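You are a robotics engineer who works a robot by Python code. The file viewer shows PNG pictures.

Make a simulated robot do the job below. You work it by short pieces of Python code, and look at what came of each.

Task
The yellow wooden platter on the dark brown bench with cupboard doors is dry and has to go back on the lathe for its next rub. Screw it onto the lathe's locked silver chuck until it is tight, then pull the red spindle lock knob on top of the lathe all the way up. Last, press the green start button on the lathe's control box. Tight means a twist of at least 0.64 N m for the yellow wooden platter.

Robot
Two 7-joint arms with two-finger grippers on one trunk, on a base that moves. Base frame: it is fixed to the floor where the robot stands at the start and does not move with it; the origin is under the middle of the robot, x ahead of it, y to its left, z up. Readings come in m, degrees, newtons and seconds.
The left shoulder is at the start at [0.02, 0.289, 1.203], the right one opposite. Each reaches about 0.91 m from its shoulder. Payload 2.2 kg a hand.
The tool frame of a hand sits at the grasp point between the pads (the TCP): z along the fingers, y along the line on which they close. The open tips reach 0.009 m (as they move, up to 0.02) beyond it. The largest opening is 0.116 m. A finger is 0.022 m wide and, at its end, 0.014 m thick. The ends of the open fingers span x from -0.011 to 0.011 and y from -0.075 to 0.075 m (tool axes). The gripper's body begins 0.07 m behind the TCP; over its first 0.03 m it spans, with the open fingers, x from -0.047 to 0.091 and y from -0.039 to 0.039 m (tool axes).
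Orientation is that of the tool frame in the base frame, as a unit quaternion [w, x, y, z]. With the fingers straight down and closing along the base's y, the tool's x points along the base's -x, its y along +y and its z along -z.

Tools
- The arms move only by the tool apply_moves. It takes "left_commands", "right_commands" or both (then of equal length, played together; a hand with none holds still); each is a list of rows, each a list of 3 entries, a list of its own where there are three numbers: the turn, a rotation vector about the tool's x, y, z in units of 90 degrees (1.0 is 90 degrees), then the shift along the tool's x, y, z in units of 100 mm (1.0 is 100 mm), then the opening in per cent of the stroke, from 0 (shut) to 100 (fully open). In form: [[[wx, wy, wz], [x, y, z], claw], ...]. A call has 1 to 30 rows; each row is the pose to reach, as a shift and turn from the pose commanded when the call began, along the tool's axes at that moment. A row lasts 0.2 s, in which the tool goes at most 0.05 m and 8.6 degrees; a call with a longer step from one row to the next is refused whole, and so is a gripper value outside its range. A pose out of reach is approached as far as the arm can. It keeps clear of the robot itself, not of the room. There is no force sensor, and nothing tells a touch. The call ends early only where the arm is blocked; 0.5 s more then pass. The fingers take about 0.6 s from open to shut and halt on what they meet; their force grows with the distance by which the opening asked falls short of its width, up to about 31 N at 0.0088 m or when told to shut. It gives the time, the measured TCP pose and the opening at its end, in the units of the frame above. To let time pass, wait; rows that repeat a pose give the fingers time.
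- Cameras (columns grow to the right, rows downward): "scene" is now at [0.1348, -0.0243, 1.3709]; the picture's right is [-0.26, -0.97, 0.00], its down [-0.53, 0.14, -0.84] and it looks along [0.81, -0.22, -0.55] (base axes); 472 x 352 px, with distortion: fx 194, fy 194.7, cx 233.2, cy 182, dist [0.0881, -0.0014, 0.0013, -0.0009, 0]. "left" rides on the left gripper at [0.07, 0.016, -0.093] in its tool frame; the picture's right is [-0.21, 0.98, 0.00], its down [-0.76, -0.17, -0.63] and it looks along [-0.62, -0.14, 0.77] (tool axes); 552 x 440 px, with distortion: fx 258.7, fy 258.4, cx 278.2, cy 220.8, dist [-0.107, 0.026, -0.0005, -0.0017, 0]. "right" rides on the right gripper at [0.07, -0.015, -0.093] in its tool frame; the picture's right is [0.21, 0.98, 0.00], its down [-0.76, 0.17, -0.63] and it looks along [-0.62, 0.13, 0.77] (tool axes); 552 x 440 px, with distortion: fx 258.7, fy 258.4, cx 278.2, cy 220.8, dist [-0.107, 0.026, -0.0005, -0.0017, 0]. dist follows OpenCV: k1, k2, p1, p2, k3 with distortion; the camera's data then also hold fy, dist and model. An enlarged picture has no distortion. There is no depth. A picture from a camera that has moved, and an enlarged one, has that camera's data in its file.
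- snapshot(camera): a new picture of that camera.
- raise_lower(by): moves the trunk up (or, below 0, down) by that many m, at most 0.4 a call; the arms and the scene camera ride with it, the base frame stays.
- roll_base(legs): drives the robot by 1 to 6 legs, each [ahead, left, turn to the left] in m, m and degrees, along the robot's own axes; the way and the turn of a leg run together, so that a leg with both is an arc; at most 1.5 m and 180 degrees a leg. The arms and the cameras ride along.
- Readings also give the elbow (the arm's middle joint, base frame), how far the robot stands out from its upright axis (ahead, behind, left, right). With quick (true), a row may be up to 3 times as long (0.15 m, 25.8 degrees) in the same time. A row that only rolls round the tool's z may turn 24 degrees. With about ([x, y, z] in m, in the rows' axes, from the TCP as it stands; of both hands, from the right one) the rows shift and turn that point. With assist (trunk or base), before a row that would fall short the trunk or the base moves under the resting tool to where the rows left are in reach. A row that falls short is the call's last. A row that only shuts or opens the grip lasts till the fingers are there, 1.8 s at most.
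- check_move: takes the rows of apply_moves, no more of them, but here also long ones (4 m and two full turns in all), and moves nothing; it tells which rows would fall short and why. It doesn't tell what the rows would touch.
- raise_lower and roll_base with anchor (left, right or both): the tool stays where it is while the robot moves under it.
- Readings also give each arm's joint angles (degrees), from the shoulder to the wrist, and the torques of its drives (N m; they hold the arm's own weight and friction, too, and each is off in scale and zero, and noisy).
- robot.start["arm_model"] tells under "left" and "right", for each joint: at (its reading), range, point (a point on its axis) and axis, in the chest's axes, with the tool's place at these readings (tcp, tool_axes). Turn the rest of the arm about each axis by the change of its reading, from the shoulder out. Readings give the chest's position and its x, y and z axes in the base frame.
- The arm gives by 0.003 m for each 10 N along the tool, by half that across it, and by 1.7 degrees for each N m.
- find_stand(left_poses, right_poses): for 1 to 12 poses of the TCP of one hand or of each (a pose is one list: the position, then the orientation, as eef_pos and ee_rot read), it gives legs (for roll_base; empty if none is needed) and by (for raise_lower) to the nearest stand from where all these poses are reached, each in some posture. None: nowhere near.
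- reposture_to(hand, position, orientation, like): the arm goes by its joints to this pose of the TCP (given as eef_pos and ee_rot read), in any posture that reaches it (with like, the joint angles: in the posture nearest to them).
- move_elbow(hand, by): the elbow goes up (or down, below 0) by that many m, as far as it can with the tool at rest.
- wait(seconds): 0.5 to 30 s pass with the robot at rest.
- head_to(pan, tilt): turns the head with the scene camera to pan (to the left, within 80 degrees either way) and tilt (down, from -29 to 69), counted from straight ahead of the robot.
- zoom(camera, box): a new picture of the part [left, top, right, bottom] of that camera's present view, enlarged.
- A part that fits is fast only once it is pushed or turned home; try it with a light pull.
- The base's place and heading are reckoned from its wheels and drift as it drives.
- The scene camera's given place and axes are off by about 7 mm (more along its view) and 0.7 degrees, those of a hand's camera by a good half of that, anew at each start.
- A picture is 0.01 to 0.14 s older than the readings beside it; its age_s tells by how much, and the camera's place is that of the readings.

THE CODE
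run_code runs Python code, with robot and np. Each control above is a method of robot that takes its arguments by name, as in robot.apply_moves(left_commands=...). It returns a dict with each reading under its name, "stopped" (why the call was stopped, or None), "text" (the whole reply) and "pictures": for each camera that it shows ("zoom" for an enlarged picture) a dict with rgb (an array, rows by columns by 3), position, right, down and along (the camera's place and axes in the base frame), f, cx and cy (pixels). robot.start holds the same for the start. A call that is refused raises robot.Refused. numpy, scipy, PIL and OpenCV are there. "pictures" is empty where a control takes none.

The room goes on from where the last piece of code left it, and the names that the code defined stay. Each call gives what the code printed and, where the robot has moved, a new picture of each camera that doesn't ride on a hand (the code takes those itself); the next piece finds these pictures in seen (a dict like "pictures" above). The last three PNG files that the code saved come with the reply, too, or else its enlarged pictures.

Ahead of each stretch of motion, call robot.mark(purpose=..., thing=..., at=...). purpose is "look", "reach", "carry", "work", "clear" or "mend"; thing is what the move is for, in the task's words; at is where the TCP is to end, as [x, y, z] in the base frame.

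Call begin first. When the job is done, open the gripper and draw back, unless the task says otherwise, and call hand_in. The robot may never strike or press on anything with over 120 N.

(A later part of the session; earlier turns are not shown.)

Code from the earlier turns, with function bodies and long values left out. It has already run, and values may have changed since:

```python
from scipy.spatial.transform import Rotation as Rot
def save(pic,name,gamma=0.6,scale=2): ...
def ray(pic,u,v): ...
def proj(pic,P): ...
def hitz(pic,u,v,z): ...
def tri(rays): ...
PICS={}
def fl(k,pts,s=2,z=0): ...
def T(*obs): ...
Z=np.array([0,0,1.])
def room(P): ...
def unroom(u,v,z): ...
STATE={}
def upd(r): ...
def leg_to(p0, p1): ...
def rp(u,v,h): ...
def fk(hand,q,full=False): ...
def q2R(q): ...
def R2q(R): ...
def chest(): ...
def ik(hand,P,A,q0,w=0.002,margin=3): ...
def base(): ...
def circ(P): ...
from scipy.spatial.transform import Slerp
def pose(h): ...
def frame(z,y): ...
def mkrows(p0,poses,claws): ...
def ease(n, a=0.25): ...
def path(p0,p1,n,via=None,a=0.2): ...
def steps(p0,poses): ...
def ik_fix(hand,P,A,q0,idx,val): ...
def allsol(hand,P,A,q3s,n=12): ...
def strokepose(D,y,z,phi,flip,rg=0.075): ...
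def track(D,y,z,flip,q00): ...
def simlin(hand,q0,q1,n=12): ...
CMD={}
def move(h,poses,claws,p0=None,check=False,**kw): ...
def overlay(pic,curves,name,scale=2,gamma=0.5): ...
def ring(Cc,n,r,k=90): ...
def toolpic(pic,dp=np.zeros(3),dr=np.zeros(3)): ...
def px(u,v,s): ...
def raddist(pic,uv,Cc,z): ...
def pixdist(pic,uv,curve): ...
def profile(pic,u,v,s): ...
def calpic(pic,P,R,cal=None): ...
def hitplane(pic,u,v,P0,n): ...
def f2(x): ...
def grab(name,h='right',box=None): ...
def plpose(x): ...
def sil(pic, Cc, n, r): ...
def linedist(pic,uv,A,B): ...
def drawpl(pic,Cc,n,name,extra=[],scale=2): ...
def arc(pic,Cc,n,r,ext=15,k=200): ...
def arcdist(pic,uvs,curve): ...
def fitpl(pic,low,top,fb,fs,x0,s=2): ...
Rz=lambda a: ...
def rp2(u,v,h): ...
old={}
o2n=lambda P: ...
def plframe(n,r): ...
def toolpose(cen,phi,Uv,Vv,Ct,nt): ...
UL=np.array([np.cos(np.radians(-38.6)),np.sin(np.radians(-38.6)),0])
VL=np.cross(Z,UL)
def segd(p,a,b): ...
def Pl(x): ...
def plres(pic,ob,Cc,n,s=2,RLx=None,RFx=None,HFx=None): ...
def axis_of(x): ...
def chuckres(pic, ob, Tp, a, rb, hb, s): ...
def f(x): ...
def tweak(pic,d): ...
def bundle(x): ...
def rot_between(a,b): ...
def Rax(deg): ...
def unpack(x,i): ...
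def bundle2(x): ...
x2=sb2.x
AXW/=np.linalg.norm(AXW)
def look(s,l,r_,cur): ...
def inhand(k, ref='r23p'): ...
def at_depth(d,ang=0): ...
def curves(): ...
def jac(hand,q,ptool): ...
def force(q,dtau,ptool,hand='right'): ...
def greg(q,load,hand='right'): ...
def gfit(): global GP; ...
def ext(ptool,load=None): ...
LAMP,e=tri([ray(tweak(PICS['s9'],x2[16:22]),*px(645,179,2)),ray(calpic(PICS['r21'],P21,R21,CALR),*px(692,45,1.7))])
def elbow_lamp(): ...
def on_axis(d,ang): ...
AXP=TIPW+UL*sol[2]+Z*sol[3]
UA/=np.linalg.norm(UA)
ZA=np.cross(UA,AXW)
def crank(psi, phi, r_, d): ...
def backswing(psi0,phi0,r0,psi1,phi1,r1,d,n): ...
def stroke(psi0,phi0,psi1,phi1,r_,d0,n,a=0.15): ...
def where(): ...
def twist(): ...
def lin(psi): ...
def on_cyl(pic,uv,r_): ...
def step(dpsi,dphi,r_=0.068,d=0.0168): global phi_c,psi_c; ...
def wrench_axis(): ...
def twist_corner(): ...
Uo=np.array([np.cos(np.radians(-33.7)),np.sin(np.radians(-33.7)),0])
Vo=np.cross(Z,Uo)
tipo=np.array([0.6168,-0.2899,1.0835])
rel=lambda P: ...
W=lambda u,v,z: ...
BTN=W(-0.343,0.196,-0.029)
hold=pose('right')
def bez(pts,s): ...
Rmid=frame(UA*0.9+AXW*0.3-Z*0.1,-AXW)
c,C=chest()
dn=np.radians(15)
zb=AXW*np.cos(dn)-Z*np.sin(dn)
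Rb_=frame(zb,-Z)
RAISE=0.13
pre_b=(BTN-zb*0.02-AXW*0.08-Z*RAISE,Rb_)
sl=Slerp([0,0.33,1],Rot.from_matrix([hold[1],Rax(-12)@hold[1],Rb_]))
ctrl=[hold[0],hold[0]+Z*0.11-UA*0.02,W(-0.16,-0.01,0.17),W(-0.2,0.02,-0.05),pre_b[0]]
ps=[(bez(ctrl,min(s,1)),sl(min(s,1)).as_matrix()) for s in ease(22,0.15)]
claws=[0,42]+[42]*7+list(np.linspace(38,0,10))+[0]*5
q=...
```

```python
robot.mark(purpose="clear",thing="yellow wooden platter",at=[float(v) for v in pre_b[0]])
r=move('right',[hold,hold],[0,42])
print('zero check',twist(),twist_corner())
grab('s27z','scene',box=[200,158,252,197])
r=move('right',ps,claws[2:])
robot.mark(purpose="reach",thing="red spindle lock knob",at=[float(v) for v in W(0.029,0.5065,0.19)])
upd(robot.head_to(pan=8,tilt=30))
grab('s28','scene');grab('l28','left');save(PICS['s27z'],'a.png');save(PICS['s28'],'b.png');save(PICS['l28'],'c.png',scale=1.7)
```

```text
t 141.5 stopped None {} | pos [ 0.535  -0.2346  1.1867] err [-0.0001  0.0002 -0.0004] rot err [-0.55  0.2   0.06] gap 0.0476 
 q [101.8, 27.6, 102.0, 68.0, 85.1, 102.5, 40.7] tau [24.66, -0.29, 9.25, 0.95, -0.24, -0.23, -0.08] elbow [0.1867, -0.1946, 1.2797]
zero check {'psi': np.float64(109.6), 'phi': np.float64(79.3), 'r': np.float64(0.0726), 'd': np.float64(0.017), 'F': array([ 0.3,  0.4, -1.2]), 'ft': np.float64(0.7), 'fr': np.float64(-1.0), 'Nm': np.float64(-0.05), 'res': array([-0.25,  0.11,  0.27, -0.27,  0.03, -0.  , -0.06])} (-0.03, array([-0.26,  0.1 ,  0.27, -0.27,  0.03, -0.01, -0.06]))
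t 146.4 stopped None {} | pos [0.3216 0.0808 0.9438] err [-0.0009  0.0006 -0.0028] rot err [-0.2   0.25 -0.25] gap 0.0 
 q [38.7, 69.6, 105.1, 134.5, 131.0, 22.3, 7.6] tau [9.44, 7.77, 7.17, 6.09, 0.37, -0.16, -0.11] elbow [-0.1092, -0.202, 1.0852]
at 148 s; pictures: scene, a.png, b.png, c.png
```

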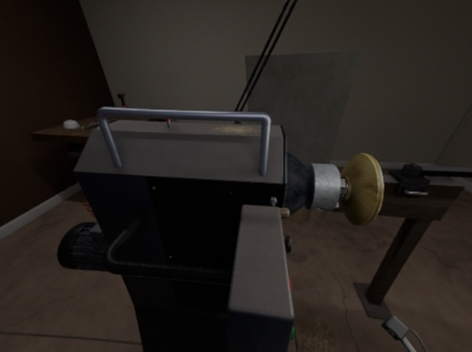

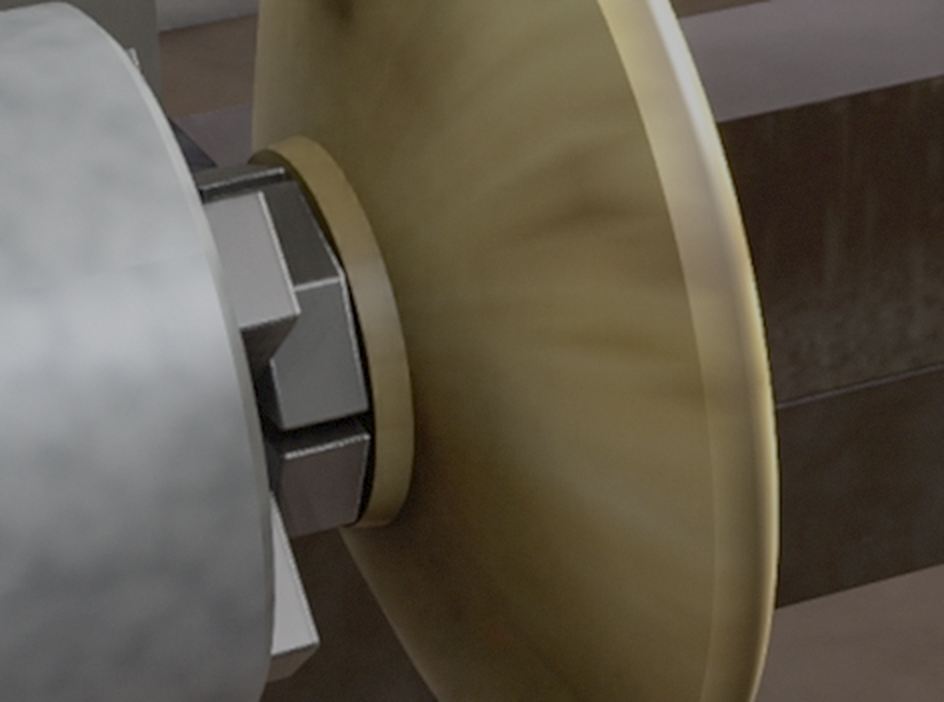

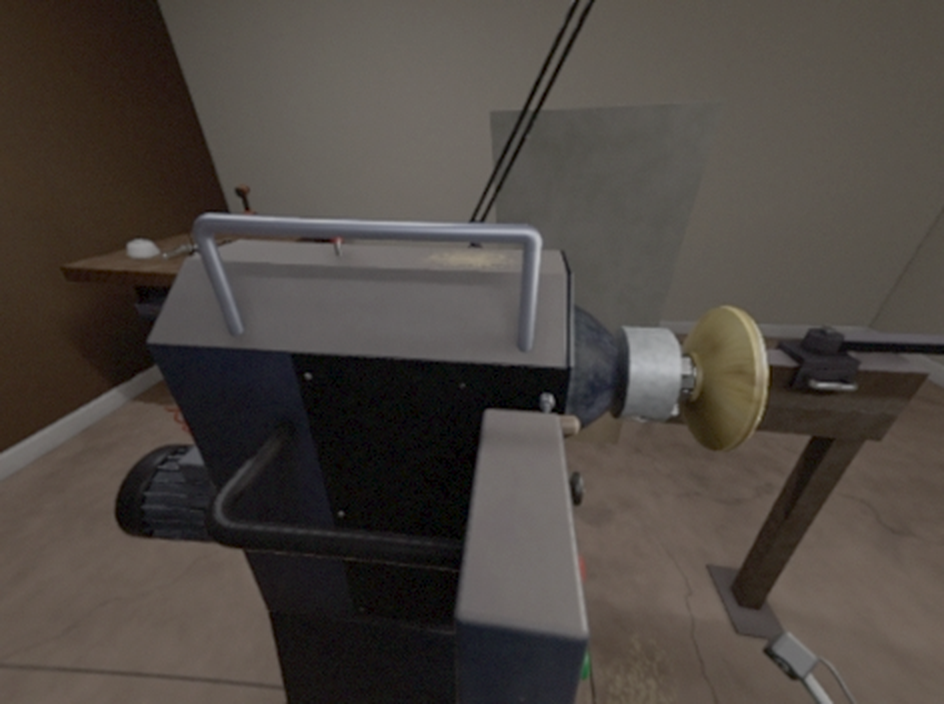

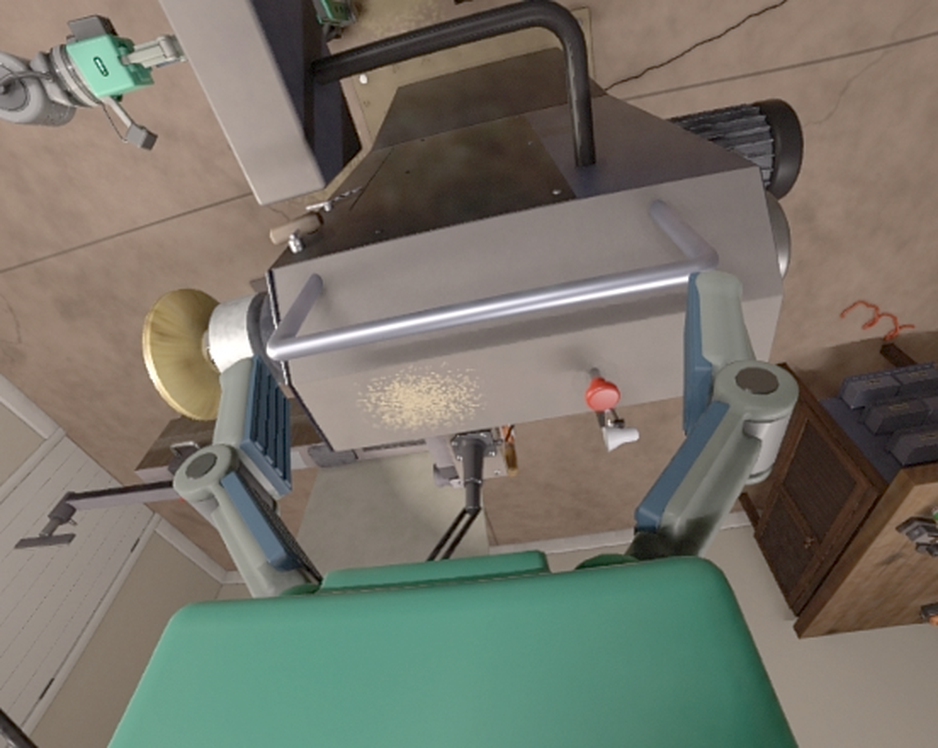

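```python
grab('l28k','left',box=[308,192,400,266]);grab('s28k','scene',box=[140,98,200,143])
r=upd(robot.raise_lower(by=RAISE));print(r['text']);CMD['right']=None
grab('l29','left');grab('s29','scene')
uv=proj(PICS['l29'],W(0.029,0.5065,0.17))[0];grab('l29k','left',box=[int(uv[0]-46),int(uv[1]-37),int(uv[0]+46),int(uv[1]+37)])
uv=proj(PICS['s29'],W(0.029,0.5065,0.17))[0];grab('s29k','scene',box=[int(uv[0]-30),int(uv[1]-22),int(uv[0]+30),int(uv[1]+23)])
save(PICS['l28k'],'a.png',gamma=0.8);save(PICS['l29k'],'b.png',gamma=0.8);save(PICS['s29k'],'c.png',gamma=0.7)
```

```text
t: 149.9
left_eef_pos: [0.6378, 0.2327, 1.6136]
left_ee_rot: [0.0, 0.329, 0.944, 0.0]
left_finger_gap: 0.1143
left_joint angles: [159.1, 9.1, 43.3, 54.8, -22.6, -113.7, 30.3]
left_joint torques: [19.38, 1.89, 1.53, -8.32, -0.31, -0.15, -0.05]
left_elbow: [0.5192, 0.5104, 1.6602]
right_eef_pos: [0.3212, 0.0805, 1.0751]
right_ee_rot: [-0.57, 0.748, -0.27, 0.205]
right_finger_gap: 0.0
right_joint angles: [38.4, 69.7, 105.6, 134.7, 130.5, 22.5, 8.2]
right_joint torques: [9.47, 7.82, 7.72, 6.39, 0.54, -0.17, -0.11]
right_elbow: [-0.1073, -0.2007, 1.2134]
trunk travel left (down, up): [-0.476, 0.014]
robot x, y, heading: [0.1804, 0.3612, -38.5]
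stands out: [0.491, 0.303, 0.405, 0.692]
chest position: [0.1828, 0.3578, 1.3302]
chest axes: [[0.7836, -0.6212, -0.003], [0.6212, 0.7836, 0.0017], [0.0013, -0.0032, 1.0]]
head pan, tilt: [7.9, 30.0]
at 150 s; pictures: scene, a.png, b.png, c.png
```

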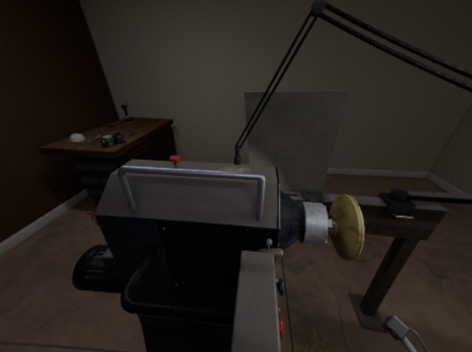

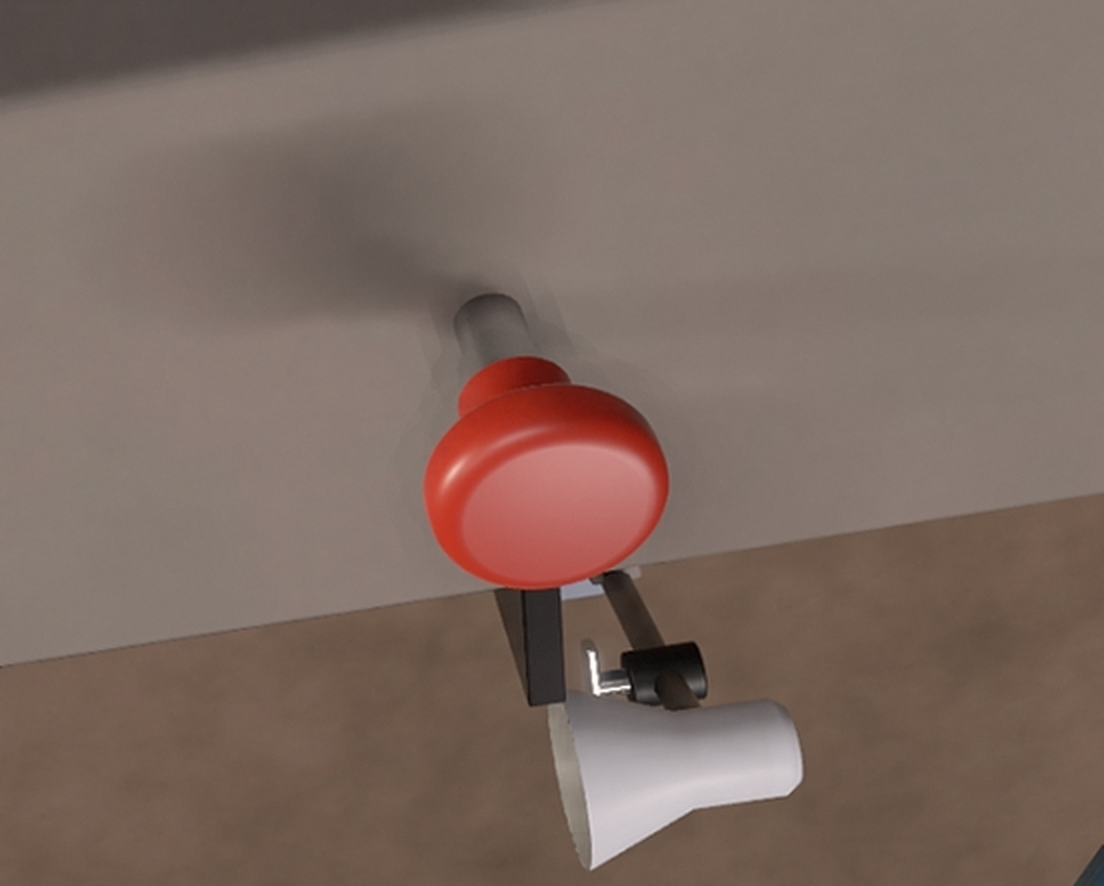

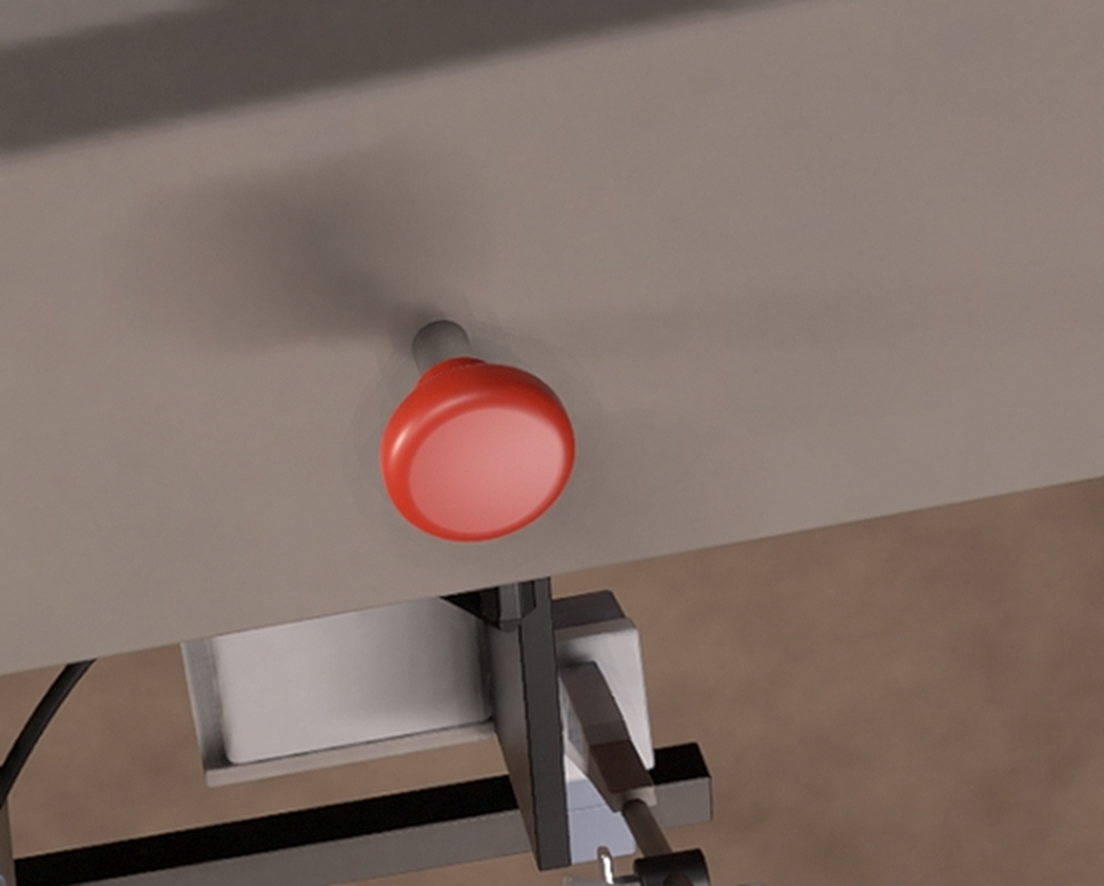

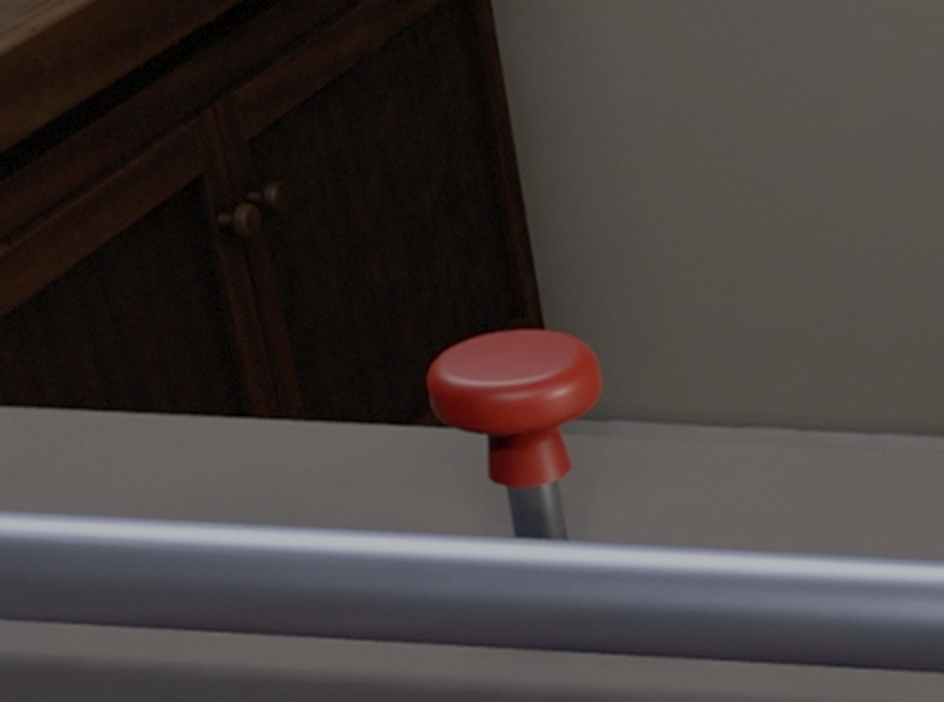

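```python
Lk0=tweak(PICS['l28k'],x2[22:28]);Lk1=tweak(PICS['l29k'],x2[22:28]);Sk=tweak(PICS['s29k'],x2[16:22])
relW=lambda P:np.array([(P-AXP)@UA,(P-AXP)@AXW,P[2]])
KT,e=tri([ray(Lk0,*px(557,513,2)),ray(Lk1,*px(486,470,2)),ray(Sk,*px(509,358,2))]);print('top',KT,relW(KT),e)
print('left only',tri([ray(PICS['l28k'],*px(557,513,2)),ray(PICS['l29k'],*px(486,470,2))]))
print('raw all',tri([ray(PICS['l28k'],*px(557,513,2)),ray(PICS['l29k'],*px(486,470,2)),ray(PICS['s29k'],*px(509,358,2))]))
KB,e=tri([ray(Lk0,*px(489,318,2)),ray(Lk1,*px(439,343,2))]);print('foot',KB,e)
def onvert(pic,uv,P0):
    o,d=ray(pic,*px(*uv,2));t=((P0-o)[:2]@d[:2])/(d[:2]@d[:2]);Q=o+t*d;return round(np.linalg.norm((Q-P0)[:2]),4),round(Q[2],4)
for uv in [(428,385),(601,370),(433,412),(600,400),(490,475),(571,465),(510,500),(562,500)]: print(uv,onvert(Sk,uv,KT))
print('stem foot on axis',onvert(Lk0,(489,318),KT),onvert(Lk1,(439,343),KT))
save(PICS['l29'],'a.png',scale=1.7)
HB,e=tri([ray(tweak(PICS['s28'],x2[16:22]),*px(205,223,2)),ray(tweak(PICS['s29'],x2[16:22]),*px(121,171,1)),ray(tweak(PICS['l28'],x2[22:28]),*px(712,260,1.7))]);print('handle',relW(HB),e)
```

```text
top [0.8561 0.1576 1.2816] [0.0203 0.4948 1.2816] [0.0010898018559422087, 0.0003348147339912372, 0.0008547968220165585]
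left only (array([0.8555, 0.1569, 1.284 ]), [0.0006749514524567324, 0.000674951452456774])
raw all (array([0.8648, 0.1535, 1.271 ]), [0.00293797694069094, 0.0007787730884519989, 0.0028941493938821066])
foot [0.8554 0.1573 1.2406] [0.0004859951676390719, 0.0004859951676391269]
(428, 385) (np.float64(0.0163), np.float64(1.2781))
(601, 370) (np.float64(0.0157), np.float64(1.2766))
(433, 412) (np.float64(0.0163), np.float64(1.2725))
(600, 400) (np.float64(0.0147), np.float64(1.2705))
(490, 475) (np.float64(0.008), np.float64(1.2577))
(571, 465) (np.float64(0.0073), np.float64(1.2575))
(510, 500) (np.float64(0.0052), np.float64(1.2519))
(562, 500) (np.float64(0.0045), np.float64(1.2503))
stem foot on axis (np.float64(0.0011), np.float64(1.24)) (np.float64(0.0001), np.float64(1.2398))
handle [-0.1157  0.5643  1.3012] [0.003972477360309473, 0.0019795795387317163, 0.0030104434164411353]
at 150 s; pictures: a.png
```

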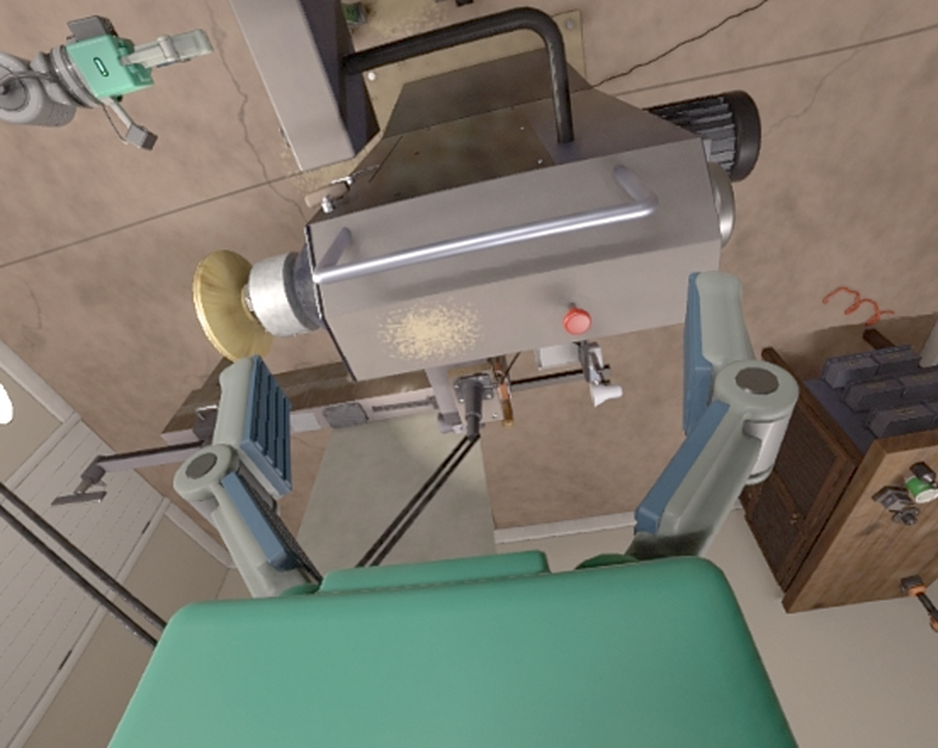

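```python
PL0,RL0=pose('left');CMD['left']=(PL0,RL0)
Rk=frame(-Z,AXW)
pk1=(np.array([KT[0],KT[1],1.322]),Rk)
ps=path(CMD['left'],pk1,13,via=np.array([KT[0],KT[1],1.56]),a=0.25);print(steps(CMD['left'],ps))
cl=list(np.linspace(95,48,9))+[48]*4
t=move('left',ps,cl,check=True)
robot.mark(purpose="reach",thing="red spindle lock knob",at=[float(KT[0]),float(KT[1]),1.28])
if 'every row' in t:
    r=move('left',ps,cl)
    grab('l30','left',box=[150,60,400,280]);grab('s30','scene',box=[130,110,220,178])
    save(PICS['l30'],'a.png',gamma=0.8);save(PICS['s30'],'b.png',gamma=0.7)
```

```text
(np.float64(0.038241235243954674), np.float64(0.09032863981627245))
every row is in reach
t 153.5 stopped None {} | pos [0.8566 0.1616 1.3229] err [0.0005 0.004  0.0009] rot err [ 0.19  0.18 -0.02] gap 0.0545 
 q [128.6, 9.5, 28.0, 49.8, -27.3, -84.8, 13.4] tau [33.38, 0.47, 2.3, -8.87, -0.29, 0.0, 0.01] elbow [0.6376, 0.4246, 1.5354]
at 154 s; pictures: scene, a.png, b.png
```

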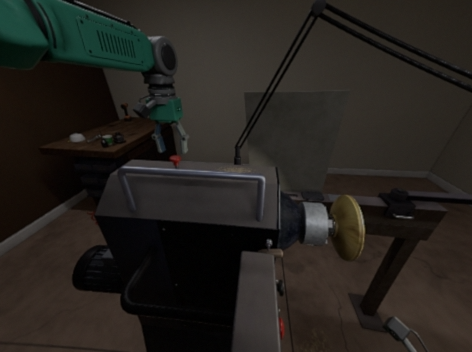

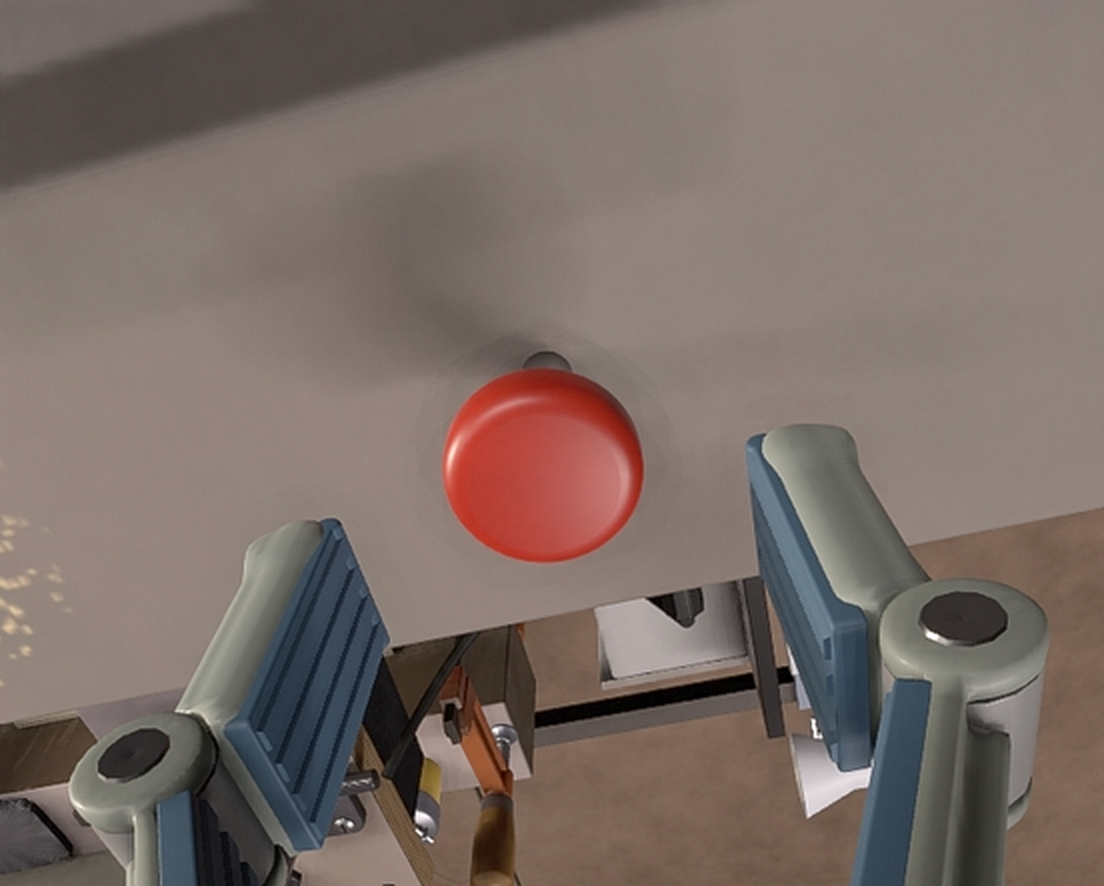

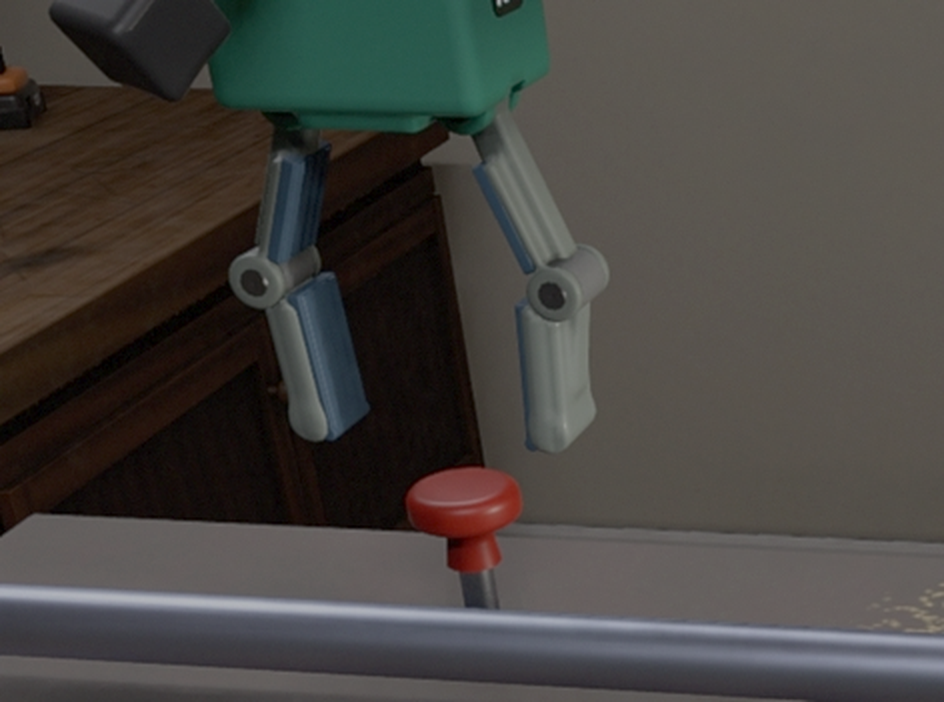

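```python
Lp=tweak(PICS['l30'],x2[22:28]);Sp=tweak(PICS['s30'],x2[16:22])
t2=lambda a_,b_:tri([ray(Lp,*px(*a_,2)),ray(Sp,*px(*b_,2))])
K2,e=t2((542,484),(461,486));f1,e1=t2((750,438),(331,440));f2,e2=t2((759,572),(369,408));f3,e3=t2((336,520),(528,448))
print(relW(K2),e,relW(f1),e1,relW(f2),e2,relW(f3),e3,sep='\n')
mid=(f2+f3)/2;off=K2-mid;print('knob top - fingertip middle',off@UA,off@AXW,off[2],'tcp',relW(pose('left')[0]))
```

```text
[0.0164 0.4938 1.2834]
[0.00023087403728830588, 0.00023087403728834027]
[0.0061 0.5242 1.3001]
[0.0008030230895384763, 0.0008030230895385781]
[0.0266 0.5229 1.3015]
[0.0002778819503889393, 0.0002778819503889593]
[0.0066 0.4674 1.3005]
[7.568292972811135e-06, 7.568292972845468e-06]
knob top - fingertip middle -0.00023313246895744142 -0.0013819347233060837 -0.017557402246835663 tcp [0.0181 0.4982 1.3229]
at 154 s; pictures: none, as the robot has not moved
```

```python
pk2=(pk1[0]-AXW*0.0014-Z*0.040,Rk)
ps=path(pk1,pk2,4,a=0.35)
r=move('left',ps+[pk2,pk2],[48]*5+[0])
tauL0=np.array(STATE['left_joint torques']);zL0=pose('left')[0][2]
grab('s31','scene',box=[145,130,205,175])
robot.mark(purpose="work",thing="red spindle lock knob",at=[float(KT[0]),float(KT[1]),1.31])
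def pull_to(dzs):
    r=move('left',[(pk2[0]+Z*dz,Rk) for dz in dzs],0)
    F,res=force(STATE['left_joint angles'],np.array(STATE['left_joint torques'])-tauL0,[0,0,0.01],'left');print('rise',round(pose('left')[0][2]-zL0,4),'of',dzs[-1],'force',F.round(1))
pull_to([0.003,0.008,0.013,0.015])
grab('s32','scene',box=[145,130,205,175]);grab('l32','left',box=[150,60,400,280])
save(PICS['s31'],'a.png',gamma=0.7);save(PICS['s32'],'b.png',gamma=0.7);save(PICS['l32'],'c.png',gamma=0.8)
```

```text
t 156.0 stopped None {} | pos [0.8547 0.16   1.2836] err [-0.0005  0.0035  0.0016] rot err [ 0.22 -0.08  0.13] gap 0.0243 
 q [128.0, 10.0, 26.9, 55.4, -27.7, -78.6, 15.1] tau [34.16, -1.72, 4.51, -8.93, 0.53, -0.01, -0.04] elbow [0.642, 0.4278, 1.5341]
t 157.2 stopped None {} | pos [0.8551 0.1602 1.2974] err [-0.0001  0.0037  0.0004] rot err [ 0.22 -0.08  0.13] gap 0.0243 
 q [128.5, 9.7, 27.0, 53.7, -27.3, -80.7, 14.5] tau [34.14, -0.05, 4.09, -9.44, 0.34, 0.07, -0.15] elbow [0.6389, 0.4248, 1.5335]
rise 0.0138 of 0.015 force [-0.7 -1.2 -0.2]
at 157 s; pictures: scene, a.png, b.png, c.png
```

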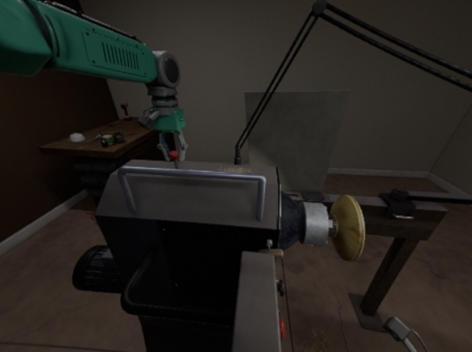

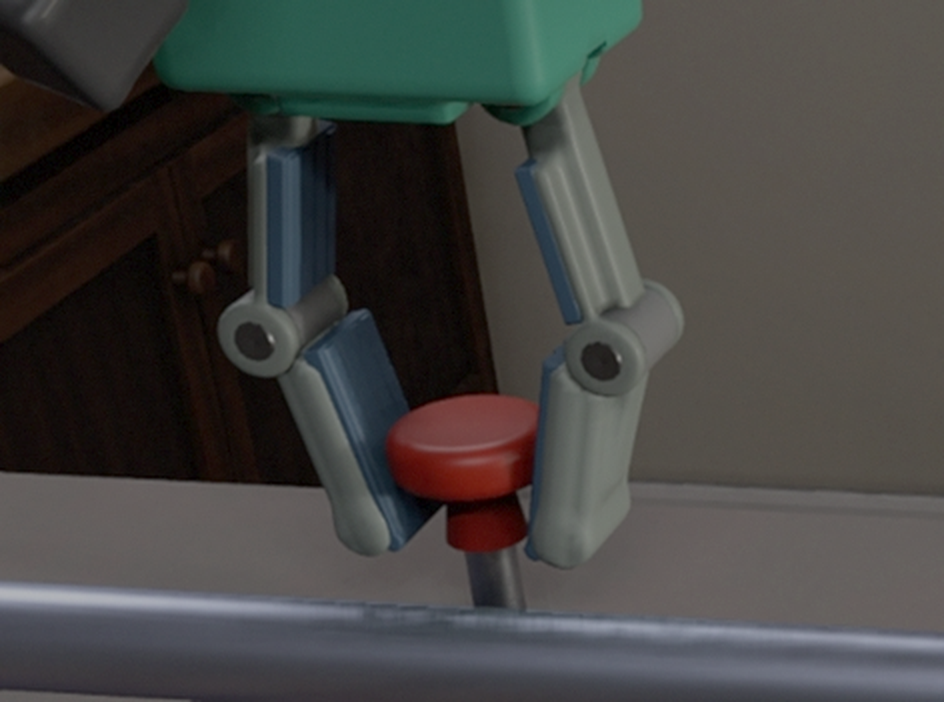

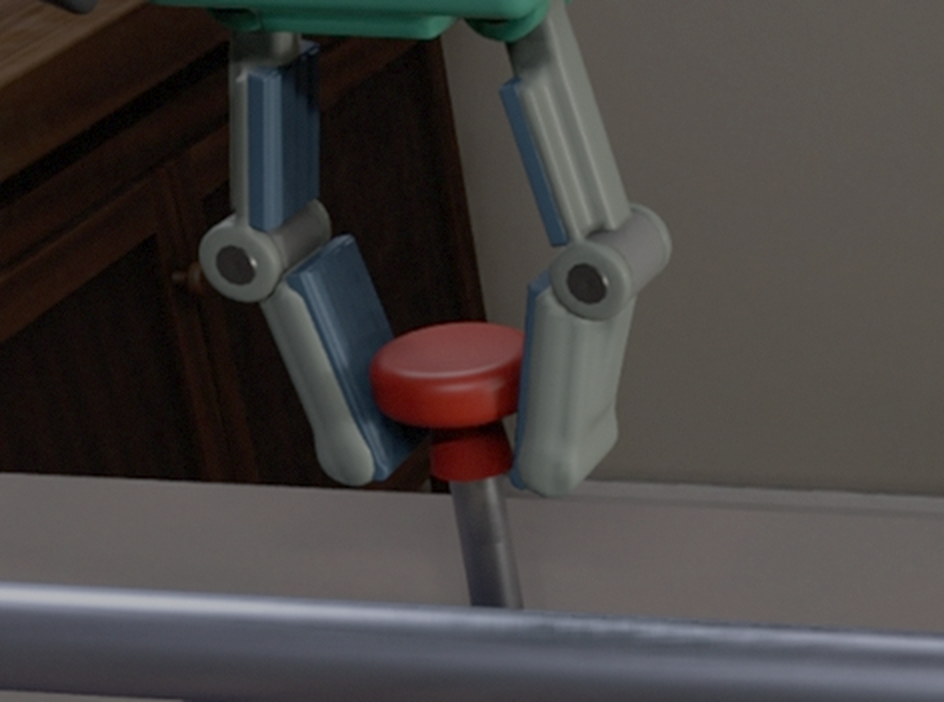

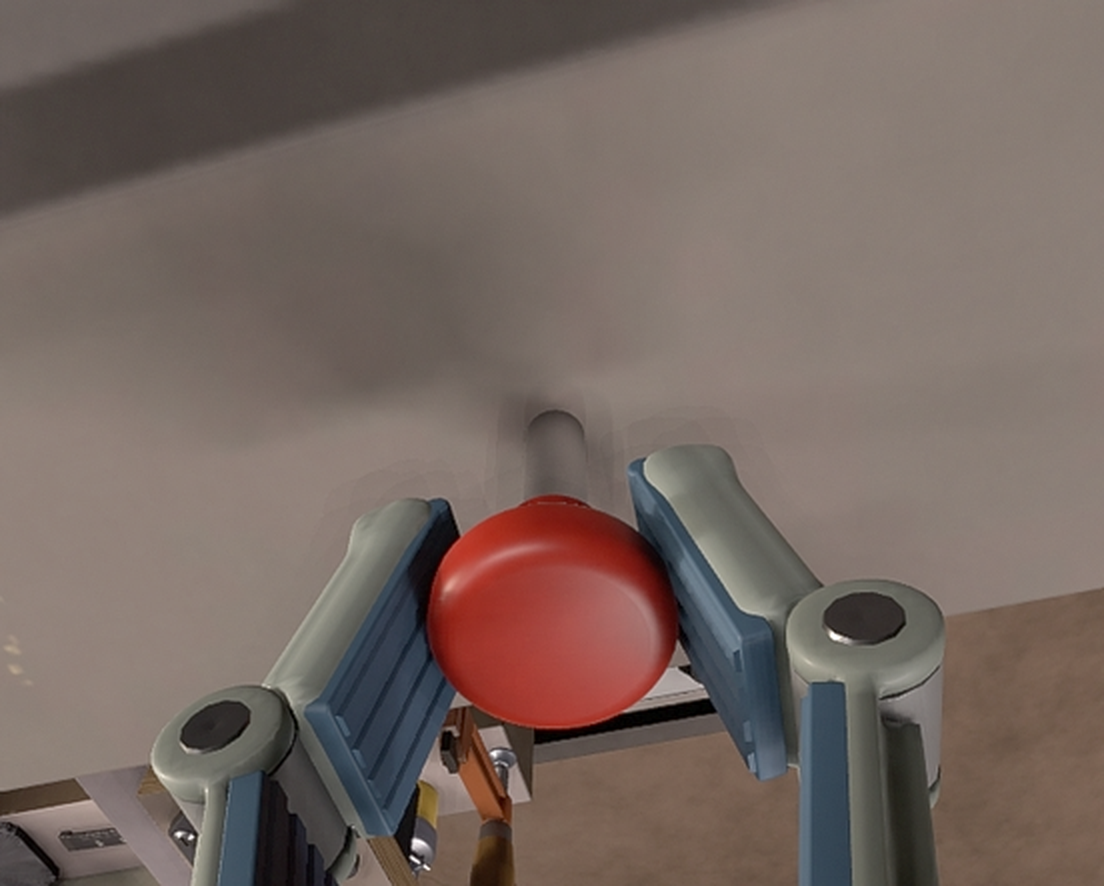

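```python
dz=0.015
for i in range(5):
    pull_to([dz+0.004,dz+0.007]);dz+=0.007
    F,res=force(STATE['left_joint angles'],np.array(STATE['left_joint torques'])-tauL0,[0,0,0.01],'left')
    if F[2]<-7: break
grab('s33','scene',box=[145,130,205,175]);grab('l33','left',box=[150,60,400,280])
save(PICS['s33'],'b.png',gamma=0.7);save(PICS['l33'],'c.png',gamma=0.8)
```

```text
t 157.7 stopped None {} | pos [0.8551 0.1602 1.2974] err [-0.0001  0.0037 -0.0066] rot err [ 0.36 -0.01  0.13] gap 0.0243 
 q [128.8, 9.7, 27.0, 54.2, -27.2, -80.7, 14.6] tau [47.04, 0.4, 5.3, -14.34, 0.06, 0.0, -0.02] elbow [0.6395, 0.4259, 1.5365]
rise 0.0138 of 0.022 force [ -0.3  -2.6 -19.1]
at 158 s; pictures: scene, b.png, c.png
```

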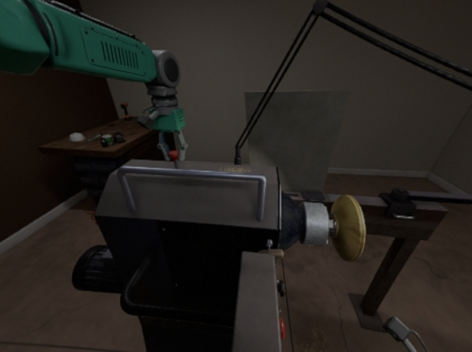

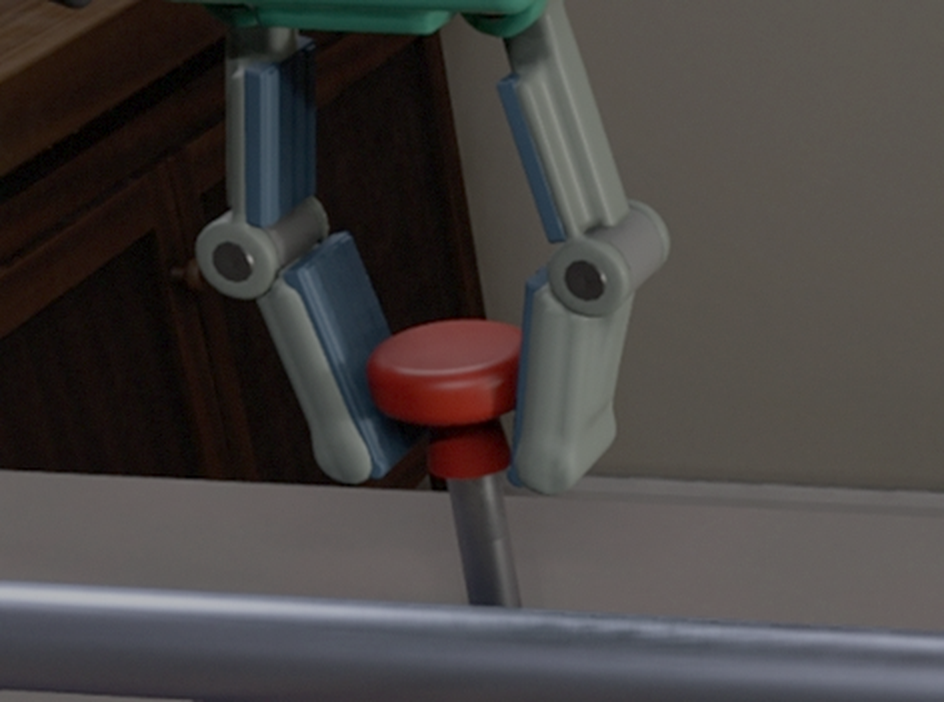

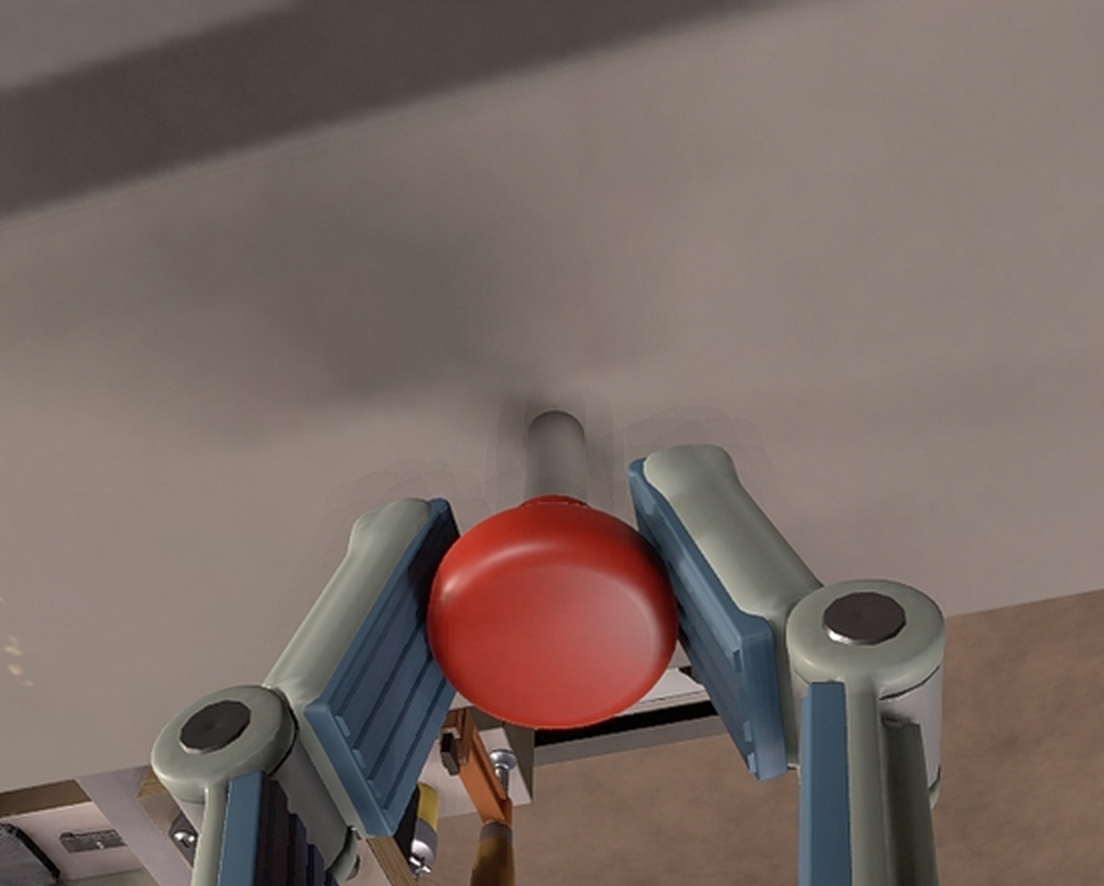

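```python
ph=(pk2[0]+Z*0.016,Rk);pe=(pk2[0]+Z*0.18-UA*0.10,Rk)
robot.mark(purpose="clear",thing="red spindle lock knob",at=[float(v) for v in pe[0]])
ps=path(ph,pe,8,via=ph[0]+Z*0.14,a=0.3)
r=move('left',[ph,ph]+ps,[0,55]+list(np.linspace(55,100,8)))
grab('s34','scene',box=[145,130,205,175]);grab('r40','right');grab('l34','left')
save(PICS['s34'],'a.png',gamma=0.7);save(PICS['r40'],'b.png',gamma=0.7,scale=1.7);save(PICS['l34'],'c.png',gamma=0.7,scale=1.7)
```

```text
t 160.5 stopped None {} | pos [0.7758 0.2236 1.4638] err [-0.0021  0.0036  0.0018] rot err [-0.08 -0.22  0.13] gap 0.1144 
 q [149.0, 13.8, 30.1, 63.8, -26.1, -93.1, 18.5] tau [25.16, -1.43, 2.88, -9.07, -0.17, -0.1, -0.07] elbow [0.5838, 0.5041, 1.6264]
at 161 s; pictures: scene, a.png, b.png, c.png
```

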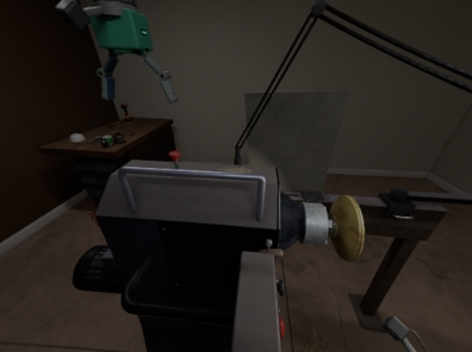

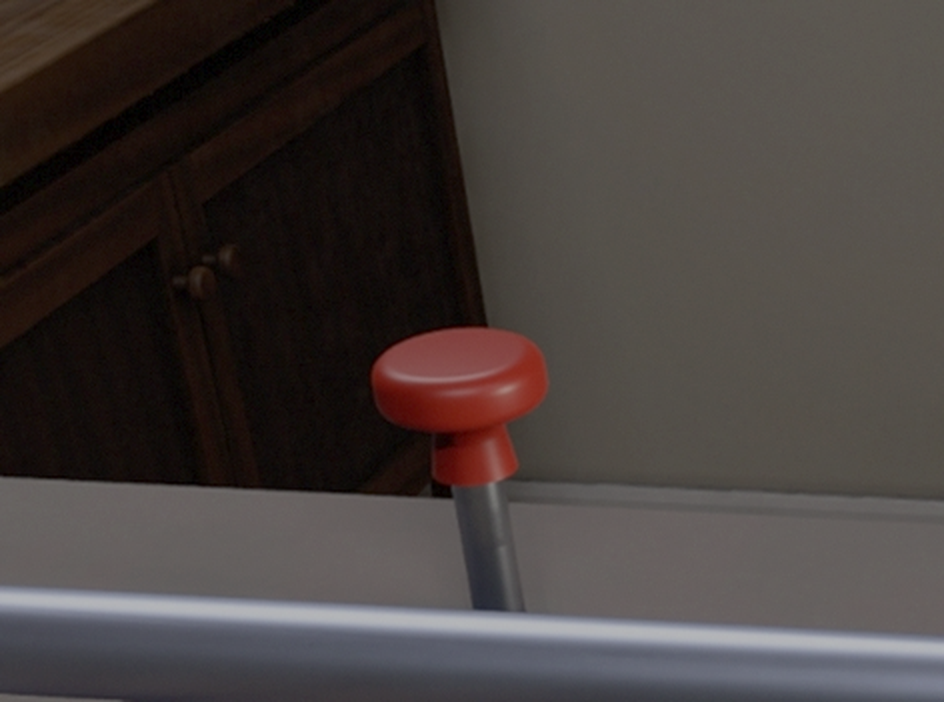

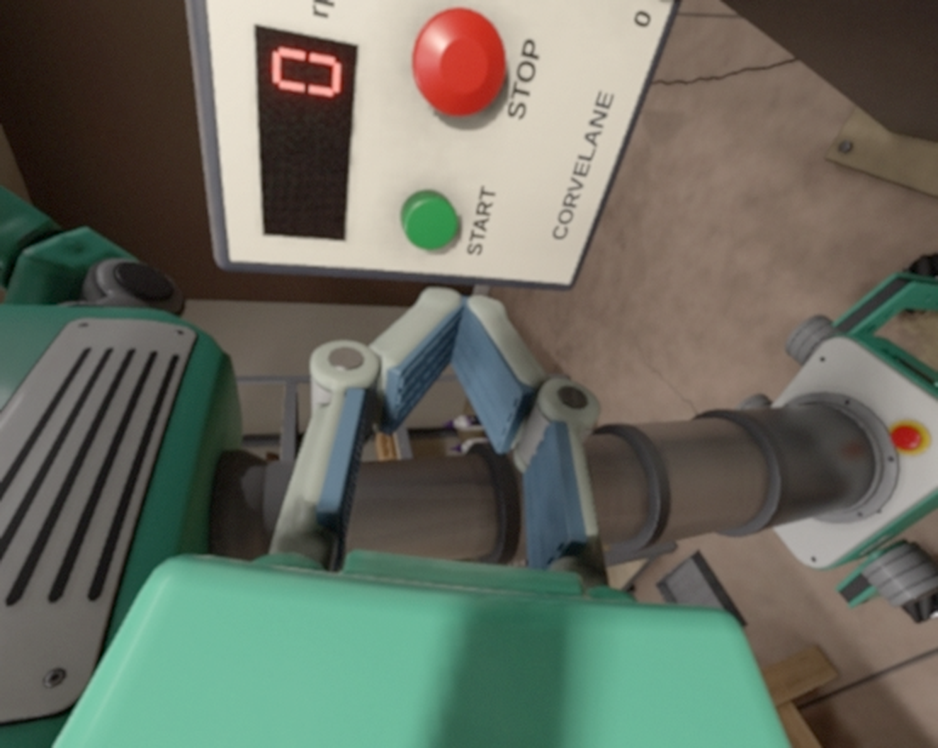

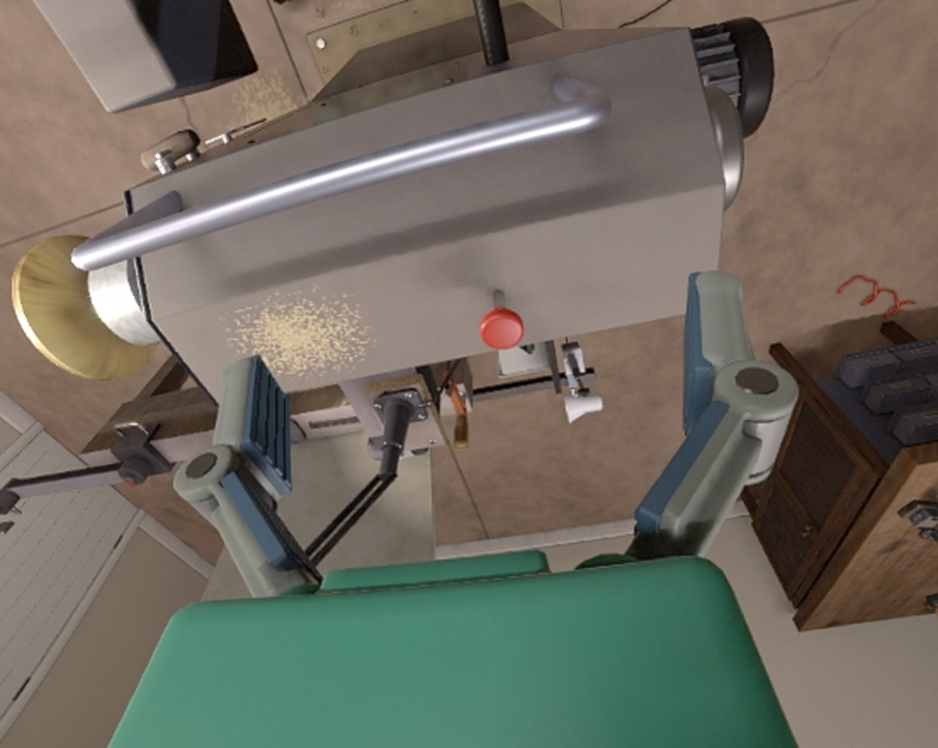

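```python
robot.mark(purpose="reach",thing="green start button",at=[float(v) for v in BTN-zb*0.02])
upd(robot.head_to(pan=-25,tilt=52))
grab('s35','scene');uv=proj(PICS['s35'],BTN-AXW*0.04)[0]
grab('s35z','scene',box=[int(uv[0]-60),int(uv[1]-45),int(uv[0]+60),int(uv[1]+45)]);grab('r40z','right',box=[190,90,340,240])
save(PICS['s35'],'a.png');save(PICS['s35z'],'b.png');save(PICS['r40z'],'c.png',gamma=0.8)
```

```text
at 162 s; pictures: scene, a.png, b.png, c.png
```

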